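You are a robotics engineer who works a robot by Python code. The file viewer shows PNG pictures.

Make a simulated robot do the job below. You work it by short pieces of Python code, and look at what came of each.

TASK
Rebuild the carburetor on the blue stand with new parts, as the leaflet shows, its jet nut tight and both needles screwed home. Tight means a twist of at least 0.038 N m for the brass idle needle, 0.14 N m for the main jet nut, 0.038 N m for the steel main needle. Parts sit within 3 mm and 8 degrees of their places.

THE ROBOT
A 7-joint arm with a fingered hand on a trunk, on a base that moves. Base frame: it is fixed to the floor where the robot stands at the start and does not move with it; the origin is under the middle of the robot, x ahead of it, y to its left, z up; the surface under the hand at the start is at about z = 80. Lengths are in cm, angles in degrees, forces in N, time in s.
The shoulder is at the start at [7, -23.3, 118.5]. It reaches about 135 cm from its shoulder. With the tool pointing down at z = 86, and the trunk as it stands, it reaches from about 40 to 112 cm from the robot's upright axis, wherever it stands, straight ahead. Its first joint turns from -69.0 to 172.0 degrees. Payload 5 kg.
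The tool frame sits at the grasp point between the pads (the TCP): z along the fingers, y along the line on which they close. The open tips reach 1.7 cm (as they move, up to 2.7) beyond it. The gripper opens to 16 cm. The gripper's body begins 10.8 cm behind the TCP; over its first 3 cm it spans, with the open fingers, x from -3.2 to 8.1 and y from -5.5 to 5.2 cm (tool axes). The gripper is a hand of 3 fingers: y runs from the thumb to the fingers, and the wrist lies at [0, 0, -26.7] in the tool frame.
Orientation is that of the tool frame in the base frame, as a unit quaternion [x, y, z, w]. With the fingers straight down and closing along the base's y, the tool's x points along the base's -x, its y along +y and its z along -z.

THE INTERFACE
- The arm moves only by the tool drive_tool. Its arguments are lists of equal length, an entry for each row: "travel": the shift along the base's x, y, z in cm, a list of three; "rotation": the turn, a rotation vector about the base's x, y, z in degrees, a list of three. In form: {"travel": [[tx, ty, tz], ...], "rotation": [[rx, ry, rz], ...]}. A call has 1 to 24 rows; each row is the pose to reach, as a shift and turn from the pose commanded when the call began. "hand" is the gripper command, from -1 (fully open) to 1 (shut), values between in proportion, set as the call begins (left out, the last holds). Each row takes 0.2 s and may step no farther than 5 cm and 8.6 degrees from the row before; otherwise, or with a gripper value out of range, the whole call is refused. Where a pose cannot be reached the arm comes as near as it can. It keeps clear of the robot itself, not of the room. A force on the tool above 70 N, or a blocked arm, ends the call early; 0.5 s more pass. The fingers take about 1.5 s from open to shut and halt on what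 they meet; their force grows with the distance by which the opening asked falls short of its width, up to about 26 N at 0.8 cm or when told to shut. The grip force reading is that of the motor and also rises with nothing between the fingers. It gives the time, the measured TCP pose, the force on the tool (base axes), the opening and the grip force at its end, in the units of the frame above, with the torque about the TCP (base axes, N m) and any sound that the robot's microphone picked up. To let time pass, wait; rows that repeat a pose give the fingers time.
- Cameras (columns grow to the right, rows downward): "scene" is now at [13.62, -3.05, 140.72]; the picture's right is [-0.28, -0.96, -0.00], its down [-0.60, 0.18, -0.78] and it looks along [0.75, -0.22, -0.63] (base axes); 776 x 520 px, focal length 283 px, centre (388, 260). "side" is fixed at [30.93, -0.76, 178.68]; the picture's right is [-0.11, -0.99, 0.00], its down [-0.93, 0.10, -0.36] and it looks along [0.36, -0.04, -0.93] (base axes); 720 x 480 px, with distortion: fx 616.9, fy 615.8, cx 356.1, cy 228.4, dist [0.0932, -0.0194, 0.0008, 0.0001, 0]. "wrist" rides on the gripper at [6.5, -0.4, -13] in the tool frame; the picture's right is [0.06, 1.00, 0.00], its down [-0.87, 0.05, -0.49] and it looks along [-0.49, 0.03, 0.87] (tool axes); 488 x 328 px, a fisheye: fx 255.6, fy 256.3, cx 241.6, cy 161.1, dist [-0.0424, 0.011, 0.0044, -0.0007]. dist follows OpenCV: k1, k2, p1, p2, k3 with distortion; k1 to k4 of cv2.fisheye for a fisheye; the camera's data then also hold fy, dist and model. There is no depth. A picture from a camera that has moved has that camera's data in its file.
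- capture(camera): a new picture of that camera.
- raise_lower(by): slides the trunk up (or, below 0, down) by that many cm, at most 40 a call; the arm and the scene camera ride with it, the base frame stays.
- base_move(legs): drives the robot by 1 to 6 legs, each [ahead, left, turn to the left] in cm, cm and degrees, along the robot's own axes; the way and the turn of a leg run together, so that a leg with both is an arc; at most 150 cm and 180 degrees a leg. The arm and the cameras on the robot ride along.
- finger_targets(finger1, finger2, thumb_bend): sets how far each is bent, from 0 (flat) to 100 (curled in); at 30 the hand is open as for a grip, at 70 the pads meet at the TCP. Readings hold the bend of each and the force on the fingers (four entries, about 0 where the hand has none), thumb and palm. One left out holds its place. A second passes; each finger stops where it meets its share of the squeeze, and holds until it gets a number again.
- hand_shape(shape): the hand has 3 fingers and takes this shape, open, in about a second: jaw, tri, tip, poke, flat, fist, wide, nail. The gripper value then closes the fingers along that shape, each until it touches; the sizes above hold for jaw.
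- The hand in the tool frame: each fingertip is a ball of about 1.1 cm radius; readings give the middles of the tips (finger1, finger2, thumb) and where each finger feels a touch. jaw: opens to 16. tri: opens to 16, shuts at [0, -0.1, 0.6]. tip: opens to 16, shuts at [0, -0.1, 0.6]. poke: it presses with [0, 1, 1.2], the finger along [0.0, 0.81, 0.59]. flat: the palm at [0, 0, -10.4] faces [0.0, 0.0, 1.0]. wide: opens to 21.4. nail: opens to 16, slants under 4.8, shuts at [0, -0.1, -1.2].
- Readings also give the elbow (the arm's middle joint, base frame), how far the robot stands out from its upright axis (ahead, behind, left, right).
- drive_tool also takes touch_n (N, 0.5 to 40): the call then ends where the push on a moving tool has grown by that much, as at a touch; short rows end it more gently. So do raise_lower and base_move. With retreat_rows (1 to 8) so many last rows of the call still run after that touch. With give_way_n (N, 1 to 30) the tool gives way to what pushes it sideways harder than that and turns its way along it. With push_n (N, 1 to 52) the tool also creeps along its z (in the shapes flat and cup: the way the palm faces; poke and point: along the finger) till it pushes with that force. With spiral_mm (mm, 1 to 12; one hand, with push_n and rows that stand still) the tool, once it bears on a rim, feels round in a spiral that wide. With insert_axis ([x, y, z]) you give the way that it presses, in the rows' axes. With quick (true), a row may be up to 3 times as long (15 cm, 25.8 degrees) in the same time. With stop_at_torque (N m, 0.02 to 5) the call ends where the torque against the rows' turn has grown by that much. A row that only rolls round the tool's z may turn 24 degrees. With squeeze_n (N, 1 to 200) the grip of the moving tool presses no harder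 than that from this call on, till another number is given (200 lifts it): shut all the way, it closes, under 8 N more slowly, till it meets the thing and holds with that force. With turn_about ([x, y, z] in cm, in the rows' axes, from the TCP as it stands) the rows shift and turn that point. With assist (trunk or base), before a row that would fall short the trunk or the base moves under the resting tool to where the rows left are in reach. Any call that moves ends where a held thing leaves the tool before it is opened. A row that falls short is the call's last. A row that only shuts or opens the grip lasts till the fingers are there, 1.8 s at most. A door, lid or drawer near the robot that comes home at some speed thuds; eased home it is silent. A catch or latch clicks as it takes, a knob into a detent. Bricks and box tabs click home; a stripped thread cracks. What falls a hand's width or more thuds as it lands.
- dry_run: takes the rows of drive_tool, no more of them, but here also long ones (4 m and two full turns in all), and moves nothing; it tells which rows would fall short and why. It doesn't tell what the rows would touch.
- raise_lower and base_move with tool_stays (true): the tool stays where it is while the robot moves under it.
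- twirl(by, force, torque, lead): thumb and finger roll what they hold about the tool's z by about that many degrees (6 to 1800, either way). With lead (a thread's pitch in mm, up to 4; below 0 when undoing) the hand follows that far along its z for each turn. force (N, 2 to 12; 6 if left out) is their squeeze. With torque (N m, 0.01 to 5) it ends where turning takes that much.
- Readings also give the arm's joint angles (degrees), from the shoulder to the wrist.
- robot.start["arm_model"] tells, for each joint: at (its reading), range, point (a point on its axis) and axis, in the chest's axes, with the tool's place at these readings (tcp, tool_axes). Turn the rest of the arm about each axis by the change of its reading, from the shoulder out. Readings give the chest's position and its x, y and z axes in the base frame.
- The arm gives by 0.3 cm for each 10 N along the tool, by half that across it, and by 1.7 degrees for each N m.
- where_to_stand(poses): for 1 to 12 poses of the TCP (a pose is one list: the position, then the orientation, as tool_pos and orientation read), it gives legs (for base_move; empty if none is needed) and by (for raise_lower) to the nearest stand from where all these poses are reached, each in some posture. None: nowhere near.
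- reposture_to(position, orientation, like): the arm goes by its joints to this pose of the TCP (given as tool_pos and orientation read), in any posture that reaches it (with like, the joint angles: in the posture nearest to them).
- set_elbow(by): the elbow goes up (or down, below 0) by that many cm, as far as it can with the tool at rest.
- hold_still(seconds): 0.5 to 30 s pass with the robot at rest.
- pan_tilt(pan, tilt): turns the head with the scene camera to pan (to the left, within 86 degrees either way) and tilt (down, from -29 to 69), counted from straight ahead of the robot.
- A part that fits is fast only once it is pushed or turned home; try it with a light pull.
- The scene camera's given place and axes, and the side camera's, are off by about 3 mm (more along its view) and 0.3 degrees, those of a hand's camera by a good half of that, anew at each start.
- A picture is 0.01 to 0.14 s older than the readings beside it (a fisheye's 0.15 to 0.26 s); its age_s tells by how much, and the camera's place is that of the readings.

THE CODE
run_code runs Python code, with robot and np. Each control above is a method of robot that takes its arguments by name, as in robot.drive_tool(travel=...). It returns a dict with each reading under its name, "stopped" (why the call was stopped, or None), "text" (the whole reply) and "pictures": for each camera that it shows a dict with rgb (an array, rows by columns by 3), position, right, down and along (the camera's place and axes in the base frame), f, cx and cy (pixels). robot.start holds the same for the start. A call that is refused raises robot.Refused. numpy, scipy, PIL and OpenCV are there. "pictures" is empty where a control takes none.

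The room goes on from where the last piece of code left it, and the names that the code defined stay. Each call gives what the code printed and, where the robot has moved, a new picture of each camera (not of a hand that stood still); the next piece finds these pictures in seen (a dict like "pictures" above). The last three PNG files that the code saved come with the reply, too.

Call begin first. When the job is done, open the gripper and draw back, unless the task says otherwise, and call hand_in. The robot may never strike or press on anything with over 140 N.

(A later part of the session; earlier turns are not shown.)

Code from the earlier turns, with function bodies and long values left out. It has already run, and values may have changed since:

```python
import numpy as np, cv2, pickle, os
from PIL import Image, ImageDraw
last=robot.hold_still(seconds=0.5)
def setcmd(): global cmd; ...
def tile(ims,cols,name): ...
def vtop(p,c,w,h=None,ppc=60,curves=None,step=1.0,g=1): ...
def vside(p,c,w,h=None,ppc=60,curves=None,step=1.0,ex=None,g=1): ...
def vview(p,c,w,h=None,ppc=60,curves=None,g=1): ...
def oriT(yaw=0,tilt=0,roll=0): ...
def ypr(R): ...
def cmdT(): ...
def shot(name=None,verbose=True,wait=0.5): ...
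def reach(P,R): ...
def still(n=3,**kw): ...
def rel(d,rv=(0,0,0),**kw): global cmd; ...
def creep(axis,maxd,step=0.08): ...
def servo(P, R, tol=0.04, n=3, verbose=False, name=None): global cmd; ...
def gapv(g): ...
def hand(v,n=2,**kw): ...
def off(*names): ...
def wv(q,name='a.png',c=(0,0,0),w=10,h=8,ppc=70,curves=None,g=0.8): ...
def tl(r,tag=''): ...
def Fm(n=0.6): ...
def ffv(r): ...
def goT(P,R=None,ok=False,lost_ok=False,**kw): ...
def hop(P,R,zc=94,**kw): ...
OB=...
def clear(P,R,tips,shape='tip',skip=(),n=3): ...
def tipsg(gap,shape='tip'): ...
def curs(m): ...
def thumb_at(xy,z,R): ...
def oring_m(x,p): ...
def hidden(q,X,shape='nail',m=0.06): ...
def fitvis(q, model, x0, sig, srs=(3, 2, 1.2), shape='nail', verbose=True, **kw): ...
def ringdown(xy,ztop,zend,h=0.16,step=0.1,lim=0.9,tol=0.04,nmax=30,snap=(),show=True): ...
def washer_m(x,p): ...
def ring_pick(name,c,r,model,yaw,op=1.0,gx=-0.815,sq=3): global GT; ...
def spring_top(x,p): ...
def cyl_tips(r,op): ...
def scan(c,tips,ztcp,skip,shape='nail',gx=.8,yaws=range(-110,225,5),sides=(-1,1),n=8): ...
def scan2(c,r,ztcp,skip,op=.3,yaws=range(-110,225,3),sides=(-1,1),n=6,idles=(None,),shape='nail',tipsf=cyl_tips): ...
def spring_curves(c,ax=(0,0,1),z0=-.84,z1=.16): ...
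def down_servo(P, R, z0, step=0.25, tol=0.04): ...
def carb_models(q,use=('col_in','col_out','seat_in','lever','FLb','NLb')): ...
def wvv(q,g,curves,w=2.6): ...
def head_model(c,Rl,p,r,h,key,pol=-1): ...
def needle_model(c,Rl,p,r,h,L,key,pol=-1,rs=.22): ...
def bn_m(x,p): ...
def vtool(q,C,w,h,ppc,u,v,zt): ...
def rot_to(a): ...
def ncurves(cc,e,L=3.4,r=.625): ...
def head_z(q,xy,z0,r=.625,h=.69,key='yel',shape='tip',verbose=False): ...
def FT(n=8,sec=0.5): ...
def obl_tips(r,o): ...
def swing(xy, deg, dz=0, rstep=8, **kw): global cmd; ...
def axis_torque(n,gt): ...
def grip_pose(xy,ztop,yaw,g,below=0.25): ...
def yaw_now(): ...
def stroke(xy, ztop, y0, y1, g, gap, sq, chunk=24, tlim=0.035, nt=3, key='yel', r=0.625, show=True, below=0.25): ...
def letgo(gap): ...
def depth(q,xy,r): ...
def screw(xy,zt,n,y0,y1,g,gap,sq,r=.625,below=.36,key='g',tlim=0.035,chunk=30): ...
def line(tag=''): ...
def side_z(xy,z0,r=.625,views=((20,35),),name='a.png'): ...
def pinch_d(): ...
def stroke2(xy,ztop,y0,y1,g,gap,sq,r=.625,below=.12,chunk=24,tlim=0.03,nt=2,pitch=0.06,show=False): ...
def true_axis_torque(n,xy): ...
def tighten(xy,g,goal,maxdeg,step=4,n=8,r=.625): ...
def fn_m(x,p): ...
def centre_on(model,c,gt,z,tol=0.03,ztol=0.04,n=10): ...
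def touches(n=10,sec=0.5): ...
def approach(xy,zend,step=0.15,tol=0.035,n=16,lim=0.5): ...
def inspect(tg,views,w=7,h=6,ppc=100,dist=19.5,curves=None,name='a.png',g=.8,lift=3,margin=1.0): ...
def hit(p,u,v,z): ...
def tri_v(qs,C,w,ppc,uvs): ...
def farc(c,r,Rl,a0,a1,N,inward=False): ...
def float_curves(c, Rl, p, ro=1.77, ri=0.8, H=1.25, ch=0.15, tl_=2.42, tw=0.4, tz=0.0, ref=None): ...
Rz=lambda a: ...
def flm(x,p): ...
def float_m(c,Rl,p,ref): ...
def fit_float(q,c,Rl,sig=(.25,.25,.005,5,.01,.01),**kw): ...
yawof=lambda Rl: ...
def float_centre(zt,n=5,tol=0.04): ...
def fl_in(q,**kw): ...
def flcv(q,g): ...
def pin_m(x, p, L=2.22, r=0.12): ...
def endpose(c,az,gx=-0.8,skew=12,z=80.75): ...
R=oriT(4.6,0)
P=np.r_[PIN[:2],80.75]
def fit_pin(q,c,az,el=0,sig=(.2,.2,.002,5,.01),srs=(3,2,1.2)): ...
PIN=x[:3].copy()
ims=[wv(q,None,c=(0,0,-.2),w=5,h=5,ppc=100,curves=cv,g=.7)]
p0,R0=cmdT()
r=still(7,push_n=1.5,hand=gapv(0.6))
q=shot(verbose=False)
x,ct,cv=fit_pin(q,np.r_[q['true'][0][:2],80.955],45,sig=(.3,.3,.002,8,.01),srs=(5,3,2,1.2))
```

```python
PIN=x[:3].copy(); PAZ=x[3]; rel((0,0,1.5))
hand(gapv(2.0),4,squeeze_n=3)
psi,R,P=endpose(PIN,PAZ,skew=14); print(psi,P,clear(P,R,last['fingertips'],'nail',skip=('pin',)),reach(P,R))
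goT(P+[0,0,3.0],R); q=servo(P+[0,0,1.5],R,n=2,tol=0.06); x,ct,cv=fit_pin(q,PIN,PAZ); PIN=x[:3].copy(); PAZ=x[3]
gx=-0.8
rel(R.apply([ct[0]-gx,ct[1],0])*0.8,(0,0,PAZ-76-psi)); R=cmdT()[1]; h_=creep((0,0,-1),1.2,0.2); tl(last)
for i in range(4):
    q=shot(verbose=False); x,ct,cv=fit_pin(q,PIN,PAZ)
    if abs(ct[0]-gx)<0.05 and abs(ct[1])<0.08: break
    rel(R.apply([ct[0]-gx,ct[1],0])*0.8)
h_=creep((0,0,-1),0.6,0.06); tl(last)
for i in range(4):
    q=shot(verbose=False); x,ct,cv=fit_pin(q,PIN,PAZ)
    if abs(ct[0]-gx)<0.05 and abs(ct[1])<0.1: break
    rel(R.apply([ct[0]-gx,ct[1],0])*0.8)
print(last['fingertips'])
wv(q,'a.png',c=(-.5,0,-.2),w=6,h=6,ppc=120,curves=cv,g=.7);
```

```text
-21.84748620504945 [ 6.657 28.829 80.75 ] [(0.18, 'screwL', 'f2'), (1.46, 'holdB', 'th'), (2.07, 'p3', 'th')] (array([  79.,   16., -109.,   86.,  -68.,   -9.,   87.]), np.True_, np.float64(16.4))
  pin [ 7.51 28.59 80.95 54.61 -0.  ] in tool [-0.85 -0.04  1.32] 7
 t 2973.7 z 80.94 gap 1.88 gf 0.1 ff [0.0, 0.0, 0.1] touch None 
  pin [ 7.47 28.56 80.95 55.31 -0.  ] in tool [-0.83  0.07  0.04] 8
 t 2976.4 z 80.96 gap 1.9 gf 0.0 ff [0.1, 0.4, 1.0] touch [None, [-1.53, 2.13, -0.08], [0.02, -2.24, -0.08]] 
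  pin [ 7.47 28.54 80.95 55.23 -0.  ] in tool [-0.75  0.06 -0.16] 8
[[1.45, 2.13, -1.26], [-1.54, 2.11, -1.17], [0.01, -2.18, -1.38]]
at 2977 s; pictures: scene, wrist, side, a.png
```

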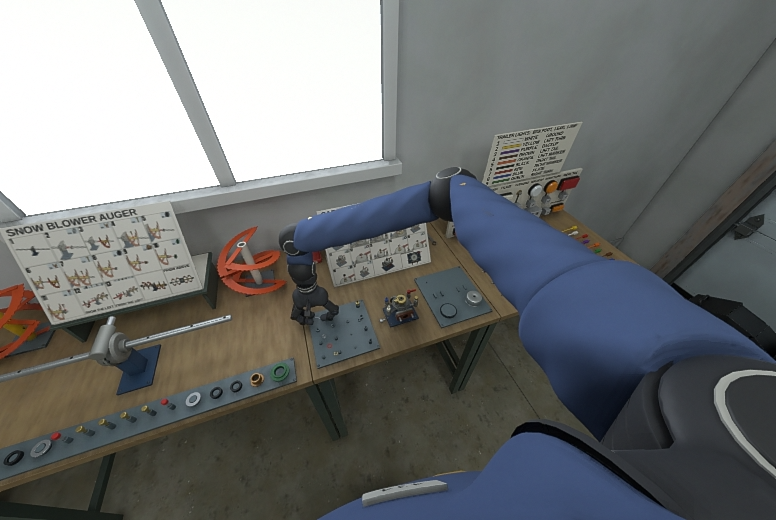

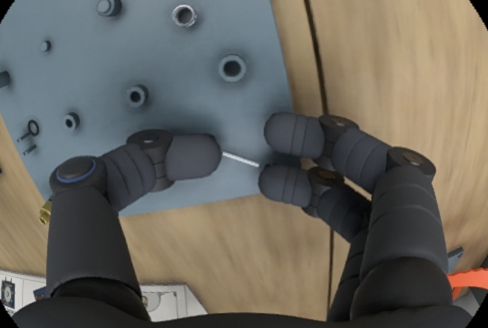

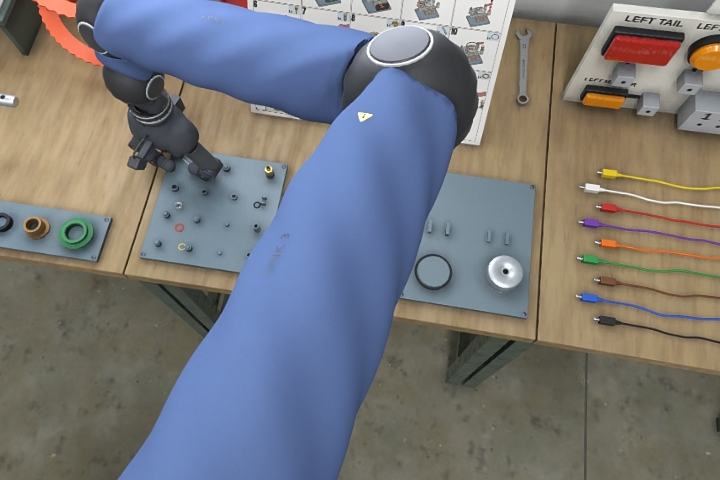

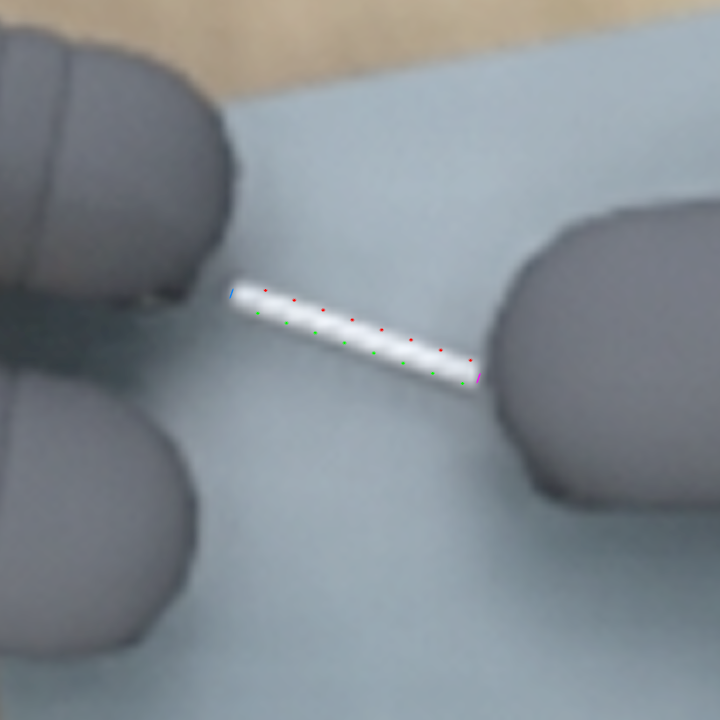

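```python
rel(R.apply([0.06,0.04,0]))
r=still(4,push_n=2.0); tl(r)
q=shot(verbose=False); x,ct,cv=fit_pin(q,PIN,PAZ)
r=still(8,push_n=2.0,hand=1,squeeze_n=3); tl(r); print(r['fingertips'])
q=shot(verbose=False); x,ct,cv=fit_pin(q,PIN,PAZ); ims=[wv(q,None,c=(-.5,0,-.2),w=5,h=5,ppc=120,g=.7,curves=cv)]
setcmd()
for i in range(3): r=rel((0,0,0.15)); tl(r)
q=shot(verbose=False); ims.append(wv(q,None,c=(-.5,0,-.2),w=5,h=5,ppc=120,g=.7)); tile(ims,2,'a.png')
```

```text
t 2978.6 z 80.69 gap 2.04 gf 0.1 ff [0.9, 0.6, 2.0] touch [[1.52, 1.93, -0.08], [-1.44, 2.01, -0.11], [0.06, -2.22, -0.07]] 
  pin [ 7.47 28.57 80.95 55.05 -0.  ] in tool [-0.83  0.04 -0.21] 8
 t 2981.1 z 80.72 gap 0.04 gf 2.5 ff [1.2, 1.1, 1.8] touch [[1.27, 0.44, -0.5], [-1.26, 0.47, -0.6], [0.01, -0.63, -0.6]] 
[[1.48, 0.62, -1.18], [-1.51, 0.62, -1.2], [0.06, -0.96, -1.41]]
  pin [ 7.51 28.59 80.95 54.61  0.  ] in tool [-0.89  0.04 -0.25] 9
 t 2982.1 z 80.77 gap 0.04 gf 3.6 ff [0.0, 0.0, 0.0] touch None 
 t 2982.5 z 80.79 gap 0.04 gf 3.2 ff [0.0, 0.0, 0.0] touch None 
 t 2983.0 z 81.18 gap 0.04 gf 3.1 ff [0.0, 0.0, 0.1] touch None
at 2984 s; pictures: scene, wrist, side, a.png
```

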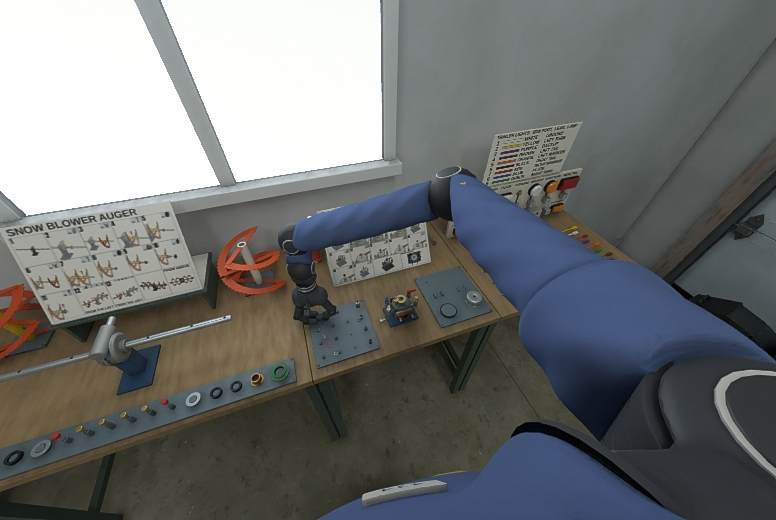

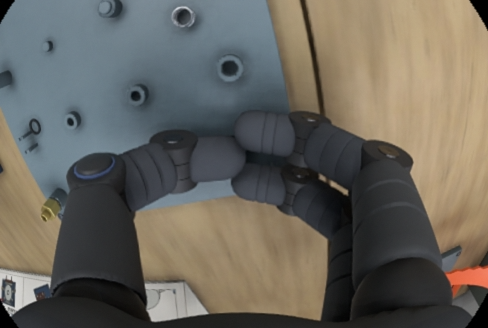

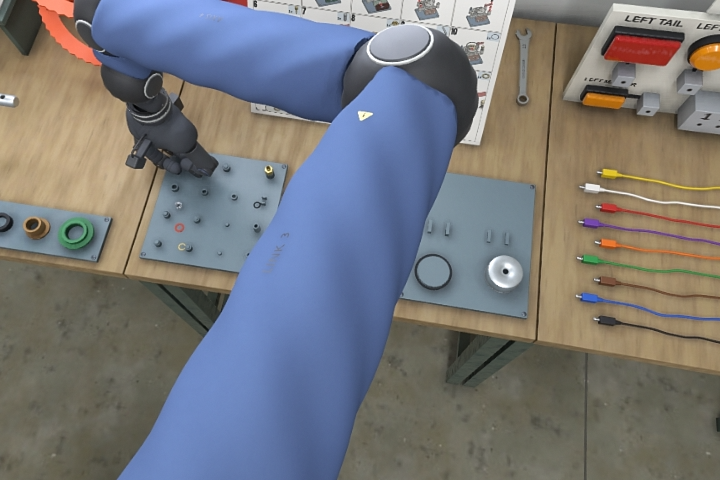

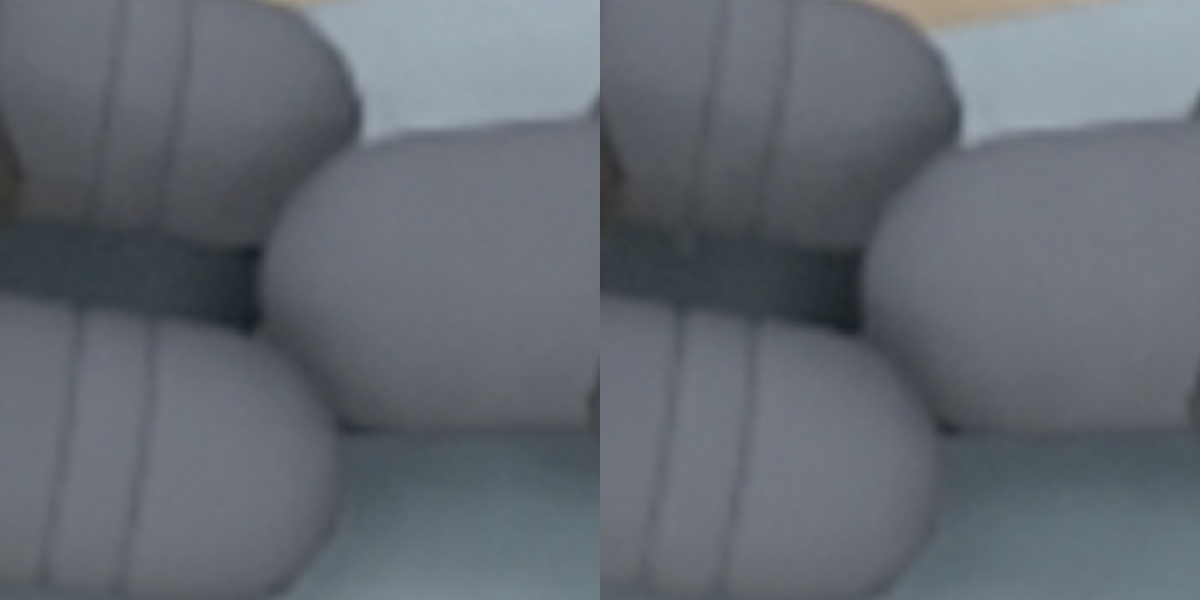

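```python
rel((0,0,-0.3)); tl(last)
r=hand(gapv(1.2),6); tl(r); rel((0,0,0.6)); rel((0,0,1.2))
q=shot(verbose=False); wv(q,'a.png',c=(-.5,0,1.5),w=9,h=7,ppc=100,g=.7);
```

```text
t 2984.0 z 80.68 gap 0.04 gf 3.1 ff [0.1, 0.1, 0.0] touch None 
 t 2986.0 z 80.72 gap 1.11 gf 0.0 ff [0.1, 0.0, 0.1] touch None
at 2988 s; pictures: scene, wrist, side, a.png
```

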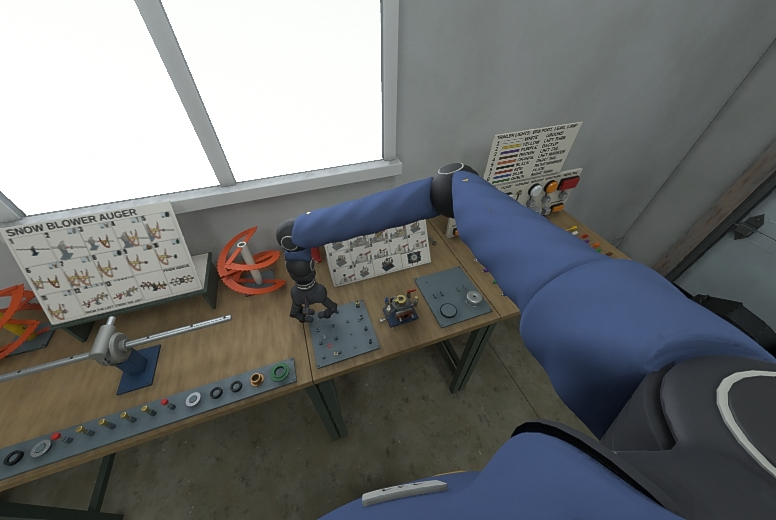

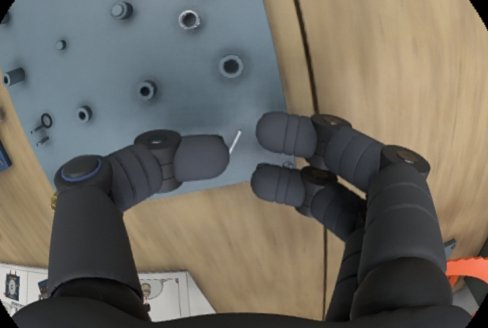

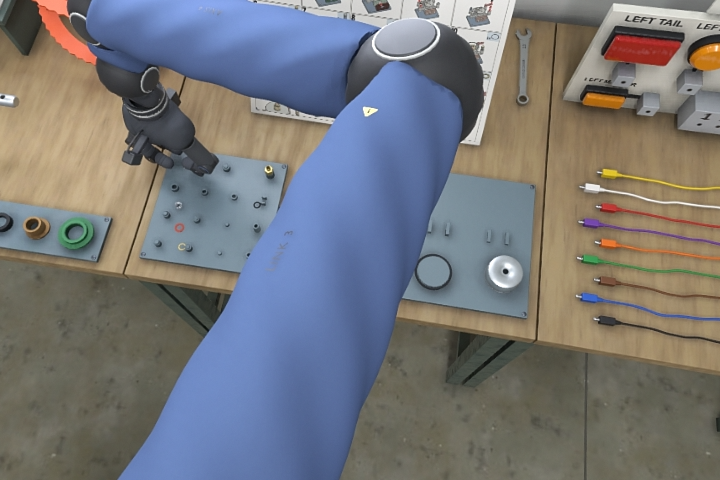

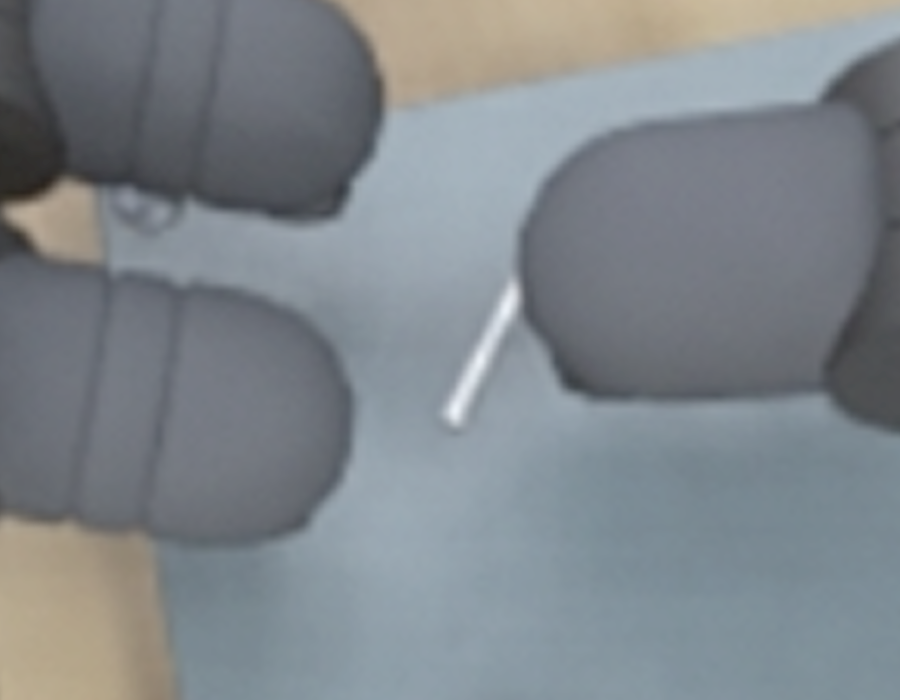

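```python
hand(gapv(2.4),4); rel((0,0,0.3)); q=shot(verbose=False)
R=q['true'][1]; im=wv(q,None,c=(-.5,0,1.9),w=6,h=6,ppc=100,g=.7)
# find the pin as the bright blob
Cc=q['true'][0]+R.apply([-.3,-.3,1.9]); Cc[2]=80.955
tv=vtop(q,Cc,5,5,100,None,step=.5)
Image.fromarray(tv).save('a.png'); print(Cc)
```

```text
[ 6.943 28.471 80.955]
at 2990 s; pictures: scene, wrist, side, a.png
```

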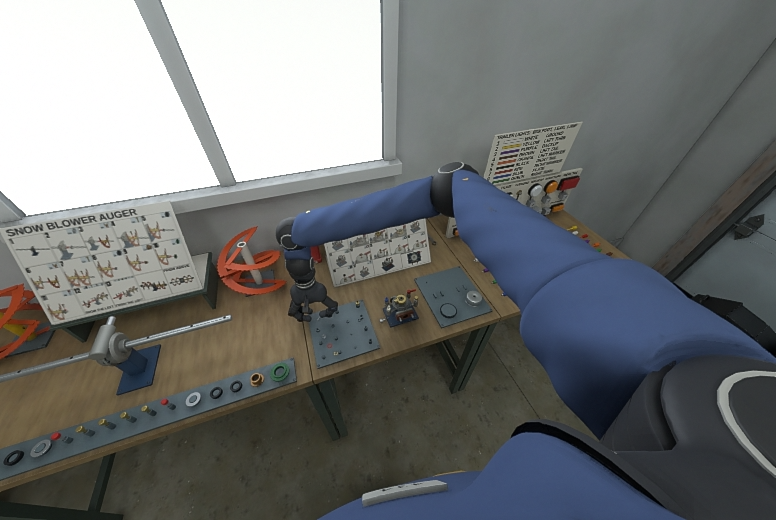

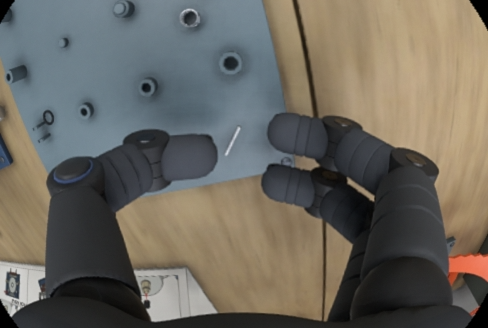

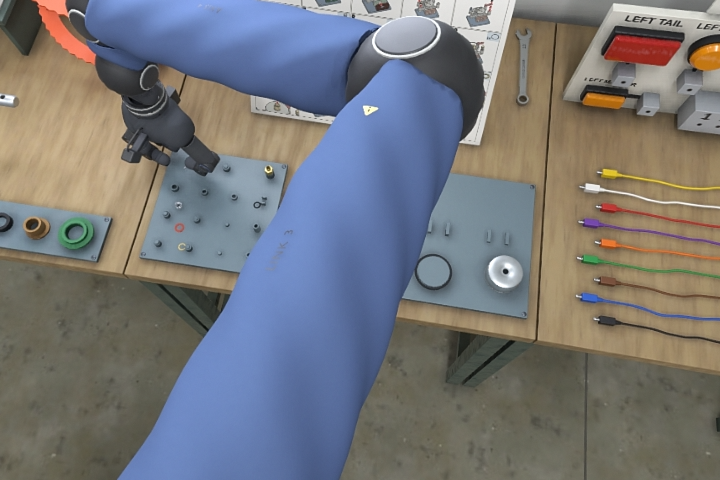

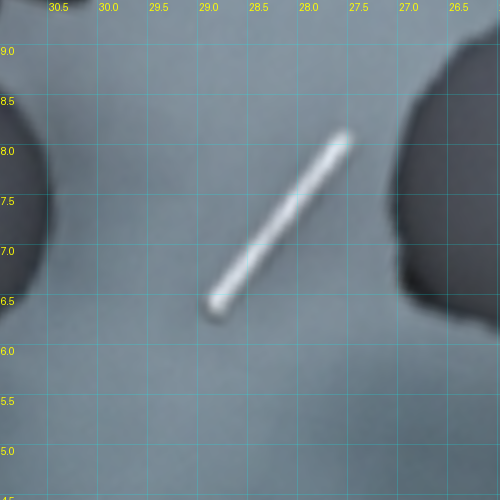

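```python
x,ct,cv=fit_pin(q,[7.23,28.18,80.955],-38); PIN=x[:3].copy(); PAZ=x[3]
def pin_cross(first=True):
    global PIN,PAZ,R
    R=oriT(PAZ,0); P=np.r_[PIN[:2],80.75]
    if first:
        hand(gapv(0.5),4,squeeze_n=4); print(clear(P,R,last['fingertips'],'nail',skip=('pin',)))
        goT(P+[0,0,1.6],R); q=shot(verbose=False); x,ct,cv=fit_pin(q,PIN,PAZ); PIN=x[:3].copy(); PAZ=x[3]
        rel(R.apply([ct[0],ct[1],0])*0.8); h_=creep((0,0,-1),1.2,0.2)
        for i in range(3):
            q=shot(verbose=False); x,ct,cv=fit_pin(q,PIN,PAZ)
            if abs(ct[0])<0.06 and abs(ct[1])<0.1: break
            rel(R.apply([ct[0],ct[1],0])*0.8)
        h_=creep((0,0,-1),0.7,0.06); tl(last)
    for i in range(5):
        q=shot(verbose=False); x,ct,cv=fit_pin(q,PIN,PAZ)
        if abs(ct[0])<0.05 and abs(ct[1]-0.04)<0.08: break
        rel(R.apply([ct[0],ct[1]-0.04,0])*0.8)
    r=still(4,push_n=2.0); q=shot(verbose=False); x,ct,cv=fit_pin(q,PIN,PAZ)
    r=still(8,push_n=2.0,hand=1,squeeze_n=4); tl(r); print(r['fingertips']); setcmd()
    return ct
ct=pin_cross()
rel((0,0,0.15)); tl(last)
for sq in(3,2,1):
    r=still(3,squeeze_n=sq,hand=1); tl(r); print(sq,r['fingertips'])
```

```text
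pin [  7.2   28.19  80.95 -37.8   -0.  ] in tool [-0.62 -0.49  1.91] 6
[(0.76, 'screwL', 'f2'), (1.4, 'holdB', 'th'), (2.6, 'p3', 'th')]
  pin [  7.19  28.17  80.95 -37.98  -0.  ] in tool [ 0.08 -0.09  1.27] 8
  pin [  7.24  28.14  80.95 -37.94  -0.  ] in tool [ 0.   -0.09  0.12] 8
 t 3001.0 z 80.86 gap 0.56 gf 0.0 ff [0.5, 0.3, 0.1] touch [[1.54, 1.29, -0.05], [-1.43, 1.32, -0.08], None] 
  pin [  7.21  28.15  80.95 -38.35  -0.  ] in tool [ 0.05  0.02 -0.23] 4
  pin [  7.25  28.14  80.95 -37.8   -0.  ] in tool [-0.01 -0.02 -0.23] 5
 t 3004.8 z 80.74 gap 0.0 gf 3.8 ff [1.0, 1.4, 0.8] touch [[1.16, 0.32, -0.43], [-1.3, 0.8, -0.24], [0.33, -0.09, -0.62]] 
[[1.57, 0.71, -1.33], [-1.52, 0.83, -1.19], [0.03, -0.87, -1.39]]
 t 3005.1 z 80.88 gap 0.0 gf 4.2 ff [0.6, 0.5, 0.9] touch [[0.95, -0.04, -0.59], [-0.96, 0.19, -0.51], [0.27, -0.06, -0.69]] 
 t 3005.8 z 80.89 gap 0.0 gf 2.9 ff [0.6, 0.5, 1.0] touch [[0.96, -0.06, -0.59], [-1.0, 0.2, -0.45], [0.38, -0.12, -0.59]] 
3 [[1.57, 0.71, -1.33], [-1.52, 0.83, -1.19], [0.03, -0.87, -1.39]]
 t 3006.5 z 80.89 gap 0.0 gf 1.8 ff [0.9, 0.6, 1.4] touch [[1.17, 0.04, -0.53], [-0.95, 0.21, -0.5], [0.51, -0.06, -0.47]] 
2 [[1.56, 0.71, -1.16], [-1.53, 0.77, -1.18], [0.03, -0.87, -1.39]]
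 t 3007.2 z 80.9 gap 0.0 gf 1.1 ff [0.6, 0.5, 0.2] touch [[1.32, 0.4, -0.3], [-1.39, 0.67, -0.17], None] 
1 [[1.56, 0.71, -1.16], [-1.49, 0.87, -1.14], [-0.03, -0.9, -1.3]]
at 3007 s; pictures: scene, wrist, side
```

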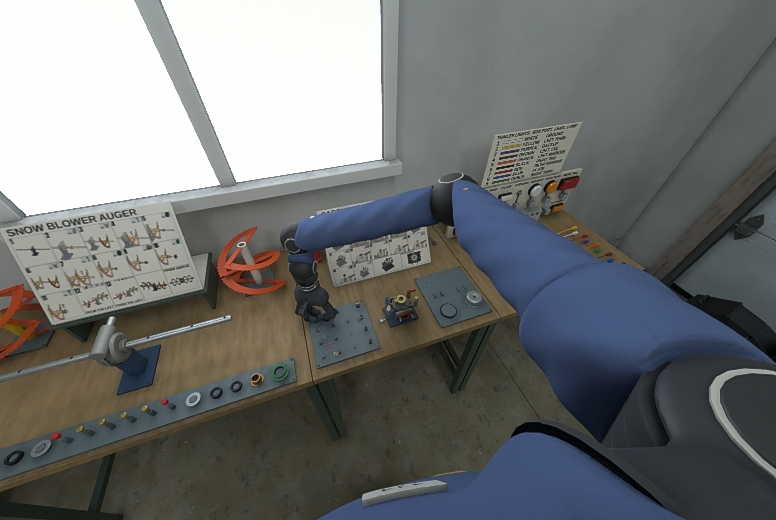

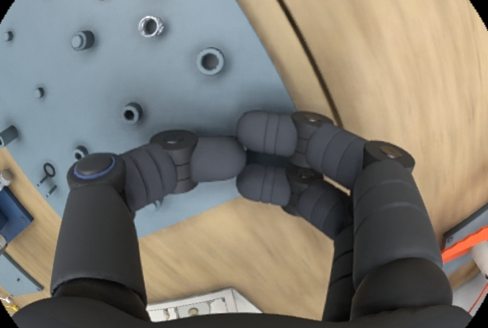

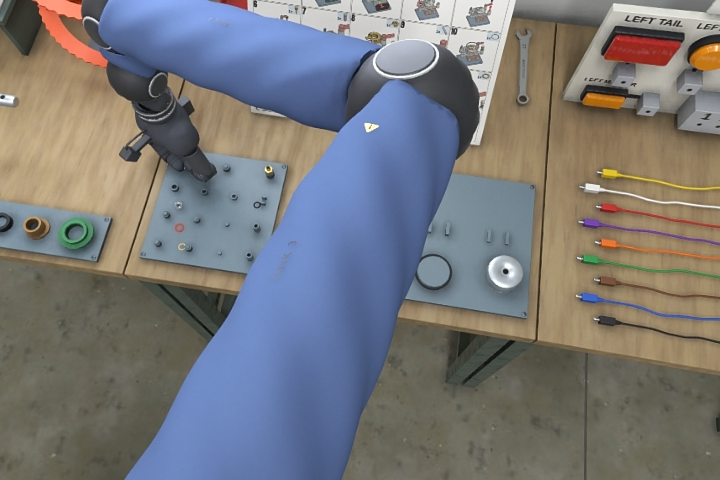

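```python
q0=shot(verbose=False); print(q0['true'][0])
r=hand(gapv(0.0),4,squeeze_n=1); tl(r); print(r['fingertips'])
q=shot(verbose=False); ims=[wv(q,None,c=(0,0,-.2),w=5,h=5,ppc=100,g=.6)]
r=hand(gapv(0.6),4,squeeze_n=4); tl(r)
q=shot(verbose=False); x,ct,cv=fit_pin(q,PIN,PAZ,srs=(4,2,1.2)); print(yaw_now() if 0 else ypr(q['true'][1]))
ims.append(wv(q,None,c=(0,0,-.2),w=5,h=5,ppc=100,g=.6,curves=cv)); tile(ims,2,'a.png')
```

```text
[ 7.239 28.194 80.769]
 t 3008.6 z 80.91 gap 0.0 gf 1.0 ff [0.5, 0.7, 0.1] touch [[1.29, 0.35, -0.35], [-1.46, 0.72, -0.21], None] 
[[1.56, 0.71, -1.16], [-1.56, 0.79, -1.21], [-0.03, -0.9, -1.3]]
 t 3010.5 z 80.91 gap 0.45 gf 0.1 ff [0.2, 0.2, 0.1] touch None 
  pin [  7.34  28.01  80.95 -37.43  -0.  ] in tool [-0.16 -0.12 -0.21] 5
[-37.65  -0.05  -0.04]
at 3011 s; pictures: scene, wrist, side, a.png
```

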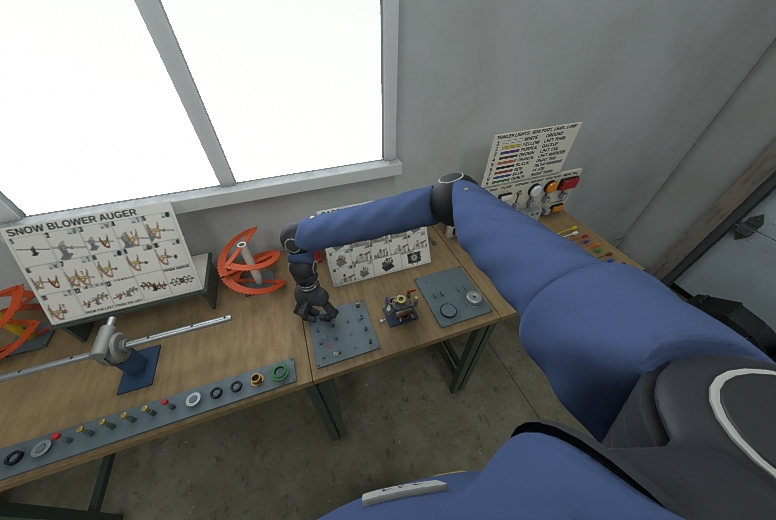

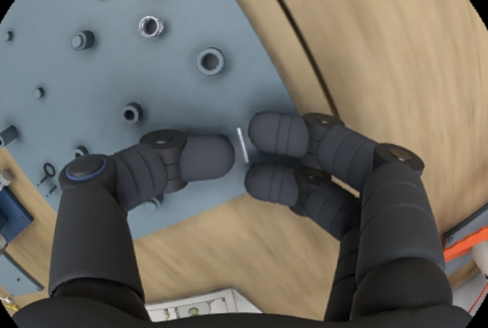

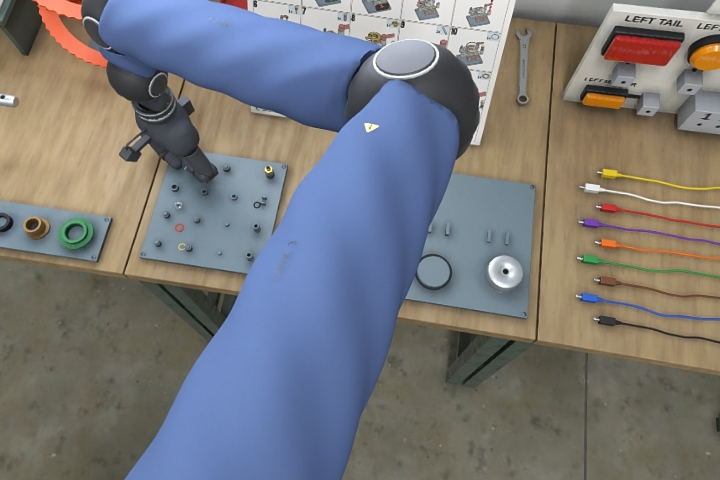

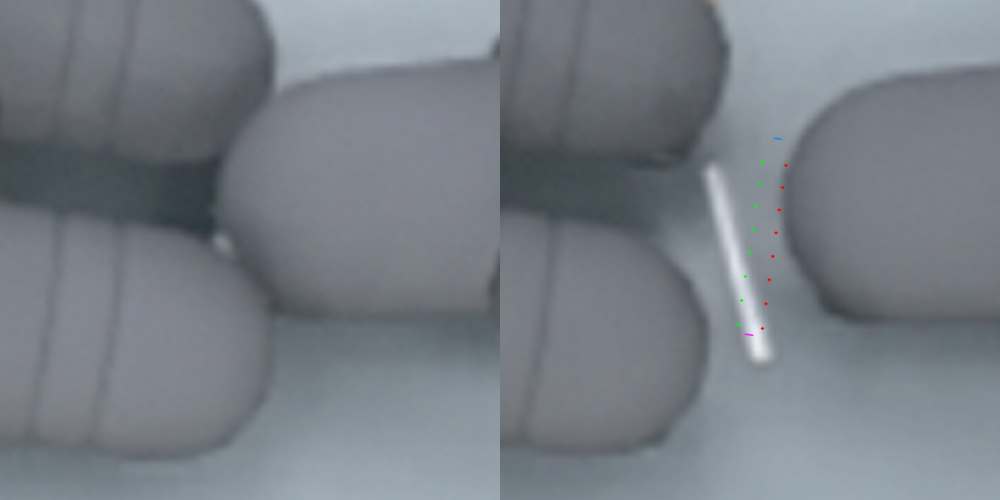

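```python
rel((0,0,0.6)); rel((0,0,1.0)); hand(gapv(2.4),4); q=shot(verbose=False)
x,ct,cv=fit_pin(q,[7.15,28.4,80.955],-20,sig=(.3,.3,.002,8,.01),srs=(5,3,2,1.2)); PIN=x[:3].copy(); PAZ=x[3]; OB['pin']=(PIN[0],PIN[1],1.1,81.1)
im0=wv(q,None,c=(0,0,1.4),w=4,h=4,ppc=100,g=.7,curves=cv)
CRc=np.array([2.3,13.7,81.7])
qs_c=inspect(CRc,[(0,25),(-70,25),(90,-22)],w=4,h=4,ppc=130,dist=16.5)
tile([vview(q,CRc,4,4,100,None) for q in qs_c]+[im0],4,'b.png')
```

```text
pin [  7.17  28.42  80.95 -18.16  -0.  ] in tool [0.12 0.23 1.49] 7
at 3031 s; pictures: scene, wrist, side, a.png, b.png
```

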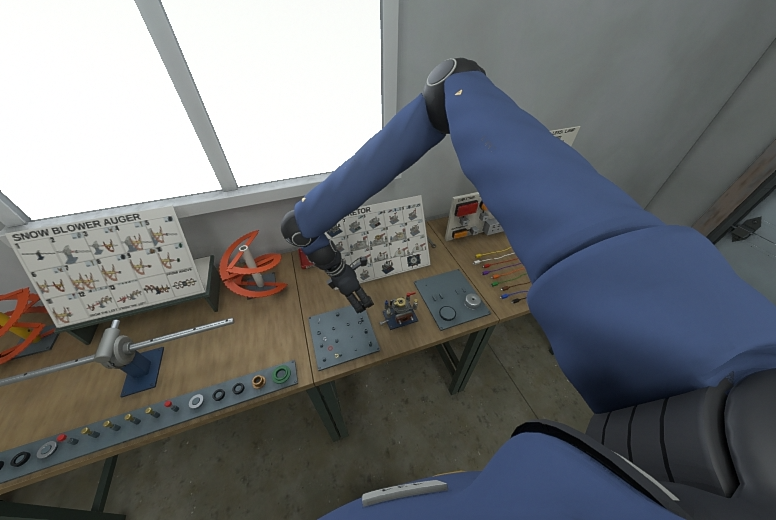

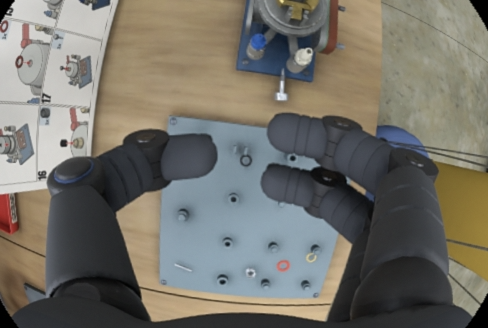

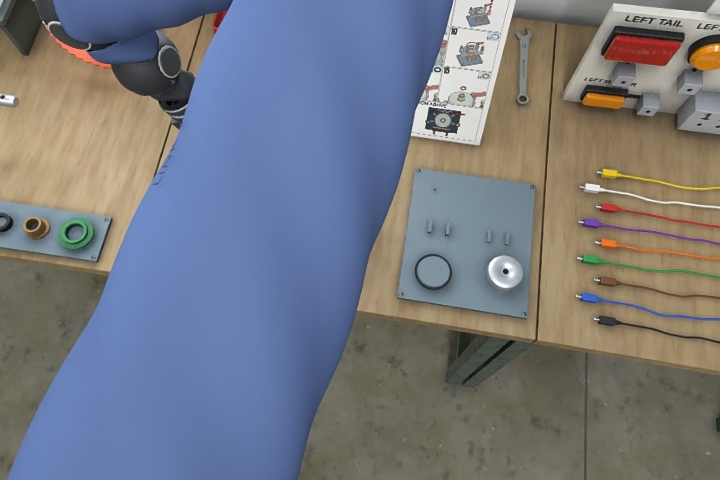

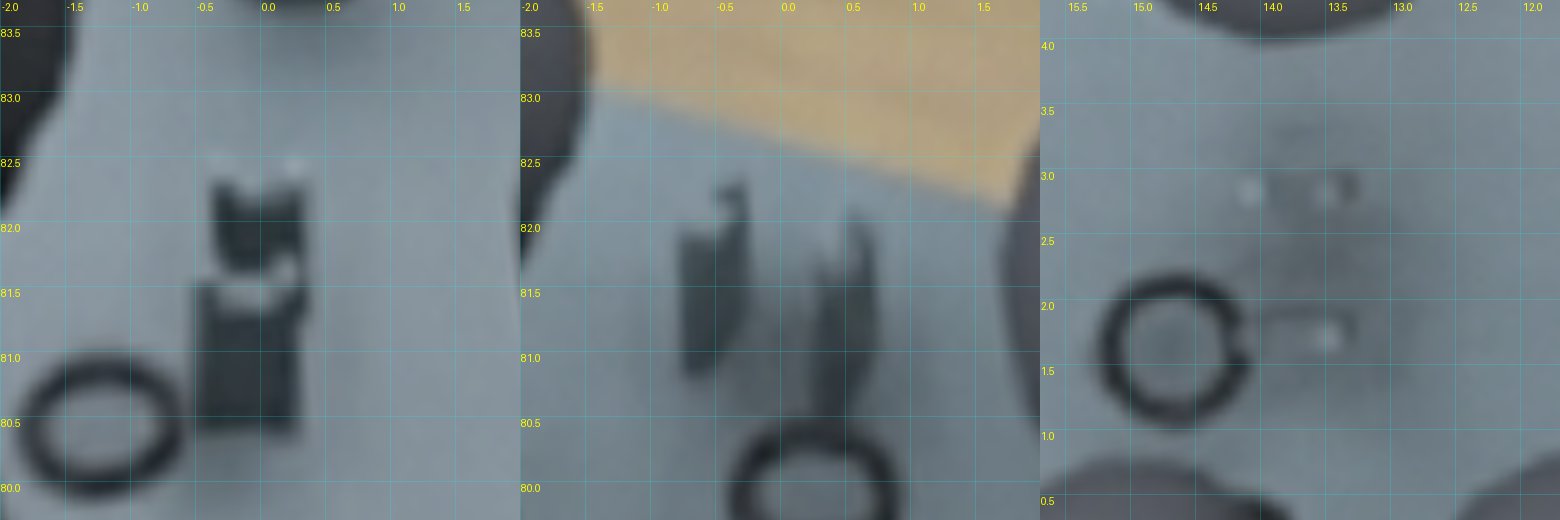

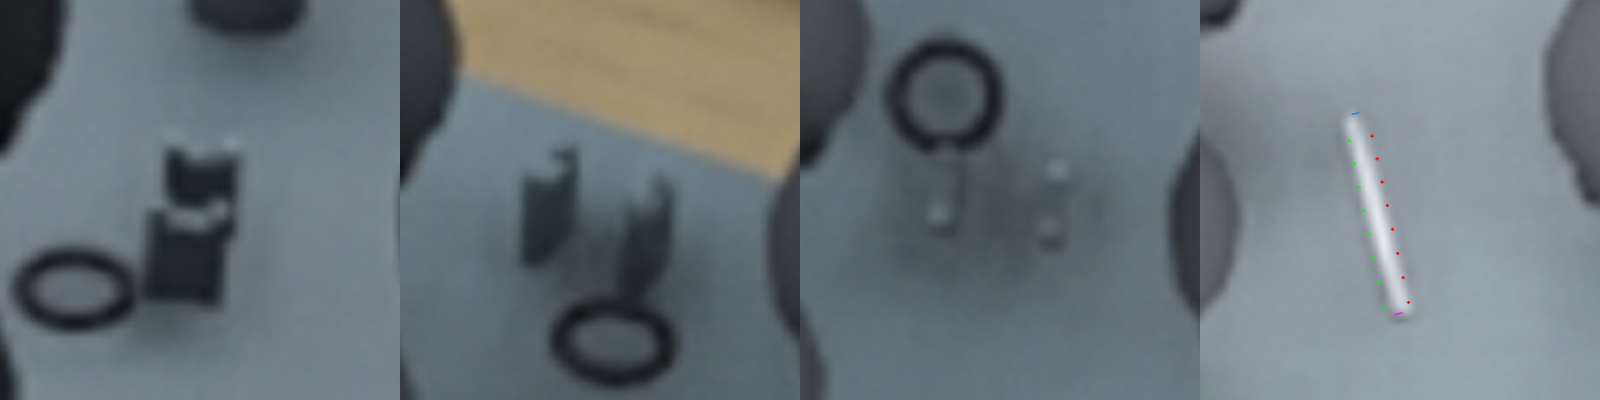

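```python
goT(cmdT()[0]+[0,0,2]); hop(np.r_[PIN[:2],84.0],oriT(PAZ,0),zc=89)
ct=pin_cross()
for i in range(4): r=rel((0,0,0.2))
tl(r); print(r['fingertips']); tt=touches(6); print(tt)
```

```text
[(0.35, 'screwL', 'f2'), (1.75, 'p3', 'th'), (2.2, 'holdW', 'f1')]
  pin [  7.18  28.43  80.95 -15.32  -0.  ] in tool [ 0.01 -0.01  1.28] 14
  pin [  7.18  28.45  80.95 -15.15  -0.  ] in tool [-0.    0.09  0.07] 12
 t 3046.0 z 80.74 gap 0.44 gf 0.0 ff [0.7, 0.0, 0.0] touch [[1.52, 1.32, -0.13], None, None] 
  pin [  7.15  28.46  80.95 -14.95  -0.  ] in tool [ 0.09  0.08 -0.17] 10
  pin [  7.22  28.46  80.95 -15.69  -0.  ] in tool [-0.02  0.12 -0.1 ] 9
  pin [  7.18  28.46  80.95 -15.14  -0.  ] in tool [-0.03  0.08 -0.22] 9
 t 3050.6 z 80.74 gap 0.0 gf 3.9 ff [3.6, 2.6, 2.4] touch [[1.3, 0.39, -0.31], [-1.21, 0.35, -0.41], [0.01, -0.08, -0.63]] 
[[1.47, 0.81, -1.36], [-1.48, 0.7, -1.31], [0.01, -0.91, -1.41]]
 t 3052.7 z 81.4 gap 0.0 gf 4.1 ff [1.3, 1.4, 1.8] touch [[0.94, 0.09, -0.48], [-1.03, 0.08, -0.47], [0.23, 0.02, -0.52]] 
[[1.54, 0.79, -1.21], [-1.51, 0.85, -1.23], [0.01, -0.91, -1.41]]
(array([[ 0.997,  0.1  , -0.475],
       [-0.995,  0.102, -0.588],
       [-0.295, -0.02 , -0.395]]), array([1.45 , 1.6  , 3.083]))
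at 3056 s; pictures: scene, wrist, side
```

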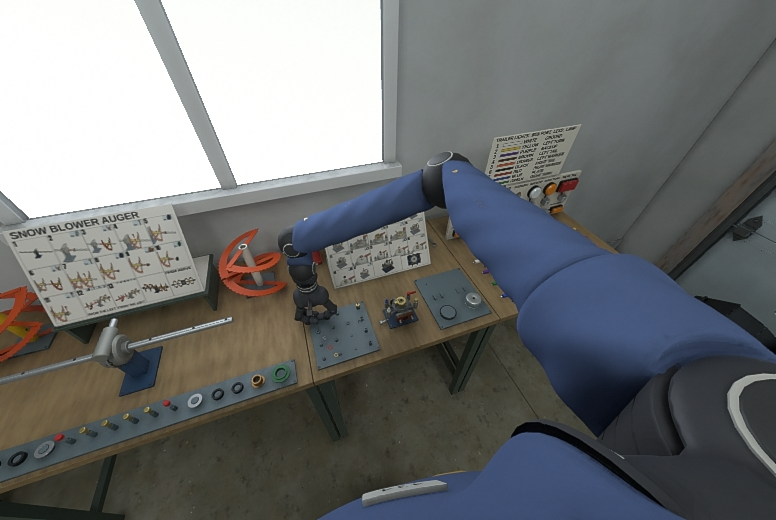

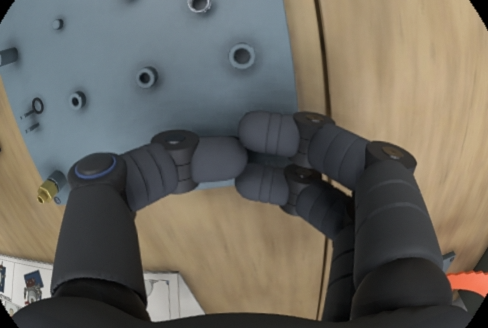

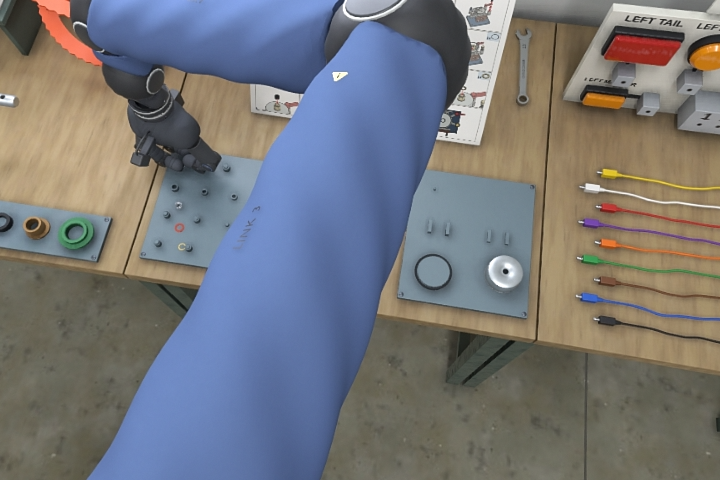

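```python
OB.pop('pin'); R=oriT(0,0); CR=np.array([2.3,13.75]); P=np.r_[CR-[0,0.04],82.0]
print(clear(P,R,last['fingertips'],'nail',skip=('cradle',)))
goT(np.r_[cmdT()[0][:2],84.6],step=0.8); goT(np.r_[P[:2],84.6],R,step=1.5); tl(last)
q=servo(P+[0,0,1.6],R,n=2,tol=0.05); print(q['true'][0],q['nf'])
def crcv(z=82.0): return [np.linspace([x_,13.35,z],[x_,14.15,z],5) for x_ in(1.62,2.72)]+[np.linspace([1.62,y_,80.82],[1.62,y_,z],6) for y_ in(13.35,14.15)]
im0=wv(q,None,c=(0,0,1.5),w=5,h=5,ppc=100,g=.6,curves=crcv())
f0=ffv(last)
for i in range(25):
    q=shot(verbose=False,wait=0.3); e=P-q['true'][0]; z_=q['true'][0][2]
    dz=-0.2 if z_>82.5 else -0.06
    if z_<82.5 and np.abs(e[:2]).max()>0.06: dz=0
    rel(np.r_[e[:2]*0.6*(np.abs(e[:2])>0.025),dz]); F=Fm(0.6); print(i,e.round(2),F.round(1),ffv(last),q['nf'])
    if F[2]>0.7: break
q=shot(verbose=False); print(q['true'][0],last['touch'])
tile([im0,wv(q,None,c=(0,0,0),w=5,h=5,ppc=100,g=.6,curves=crcv())],2,'a.png')
```

```text
[(1.13, 'oA', 'f1'), (1.76, 'holdF', 'f2'), (2.11, 'jet', 'f2')]
 t 3059.7 z 84.67 gap 0.0 gf 3.8 ff [1.5, 1.5, 3.3] touch [[1.04, 0.14, -0.45], [-1.07, 0.1, -0.56], [-0.3, 0.02, -0.44]] 
[ 2.318 13.746 83.552] 29
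Traceback (most recent call last):
  File "code208", line 9, in <module>
    q=shot(verbose=False,wait=0.3); e=P-q['true'][0]; z_=q['true'][0][2]
  File "code115", line 9, in cap
    if wait: call('hold_still',seconds=wait)
             ~~~~^^^^^^^^^^^^^^^^^^^^^^^^^^^
  File "code115", line 4, in call
    r=getattr(robot,name)(**kw)
Refused: 0.3 is not a number from 0.5 to 30
at 3062 s; pictures: scene, wrist, side
```

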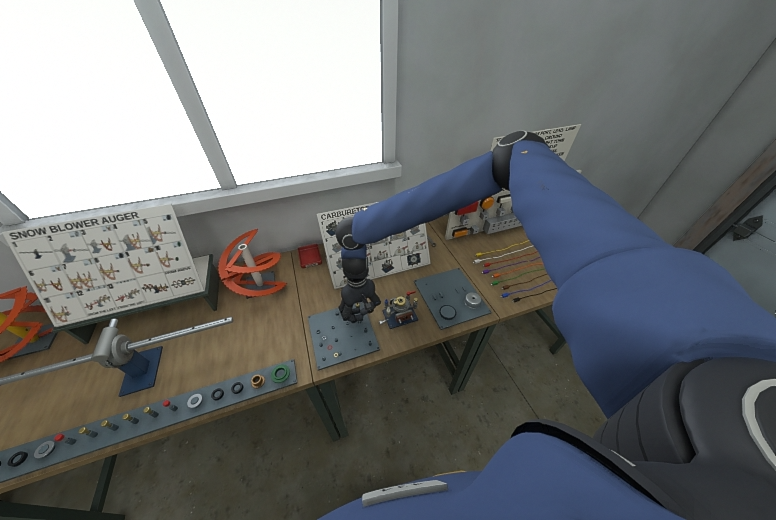

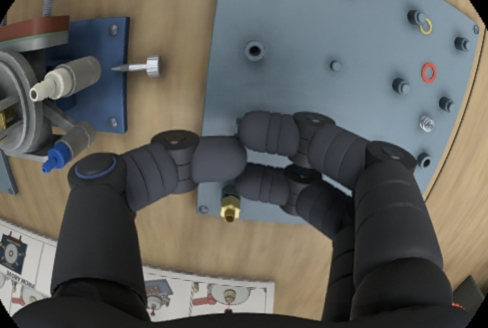

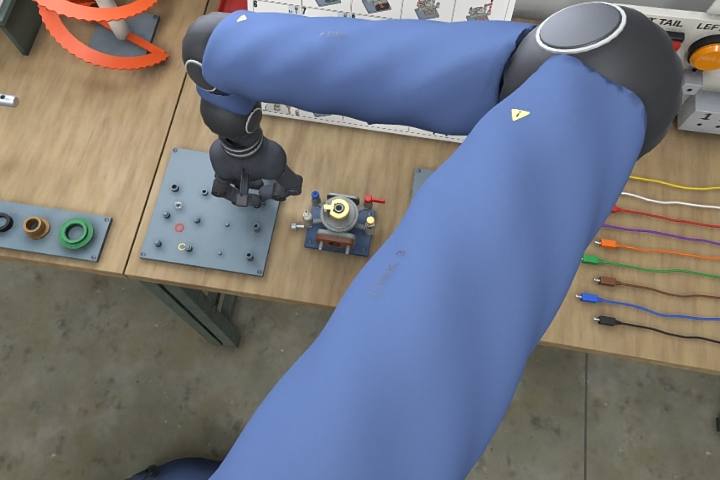

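```python
ims=[vside(qs_c[0],np.array([1.6,13.75,81.5]),2.4,2.4,200,None,step=.2,ex=np.array([0,-1.,0])),vside(qs_c[0],np.array([2.72,13.75,81.5]),2.4,2.4,200,None,step=.2,ex=np.array([0,-1.,0])),vtop(qs_c[2],np.array([2.3,13.75,82.0]),2.4,2.4,200,None,step=.2,g=1.3)]
tile(ims,3,'a.png'); print([ (q_['position'].round(2),q_['nf']) for q_ in qs_c])
```

```text
[(array([-13.55,  12.45,  93.3 ]), 23), (array([-3.74, 27.23, 92.19]), 16), (array([ 3.33, 11.62, 99.24]), 19)]
at 3062 s; pictures: a.png
```

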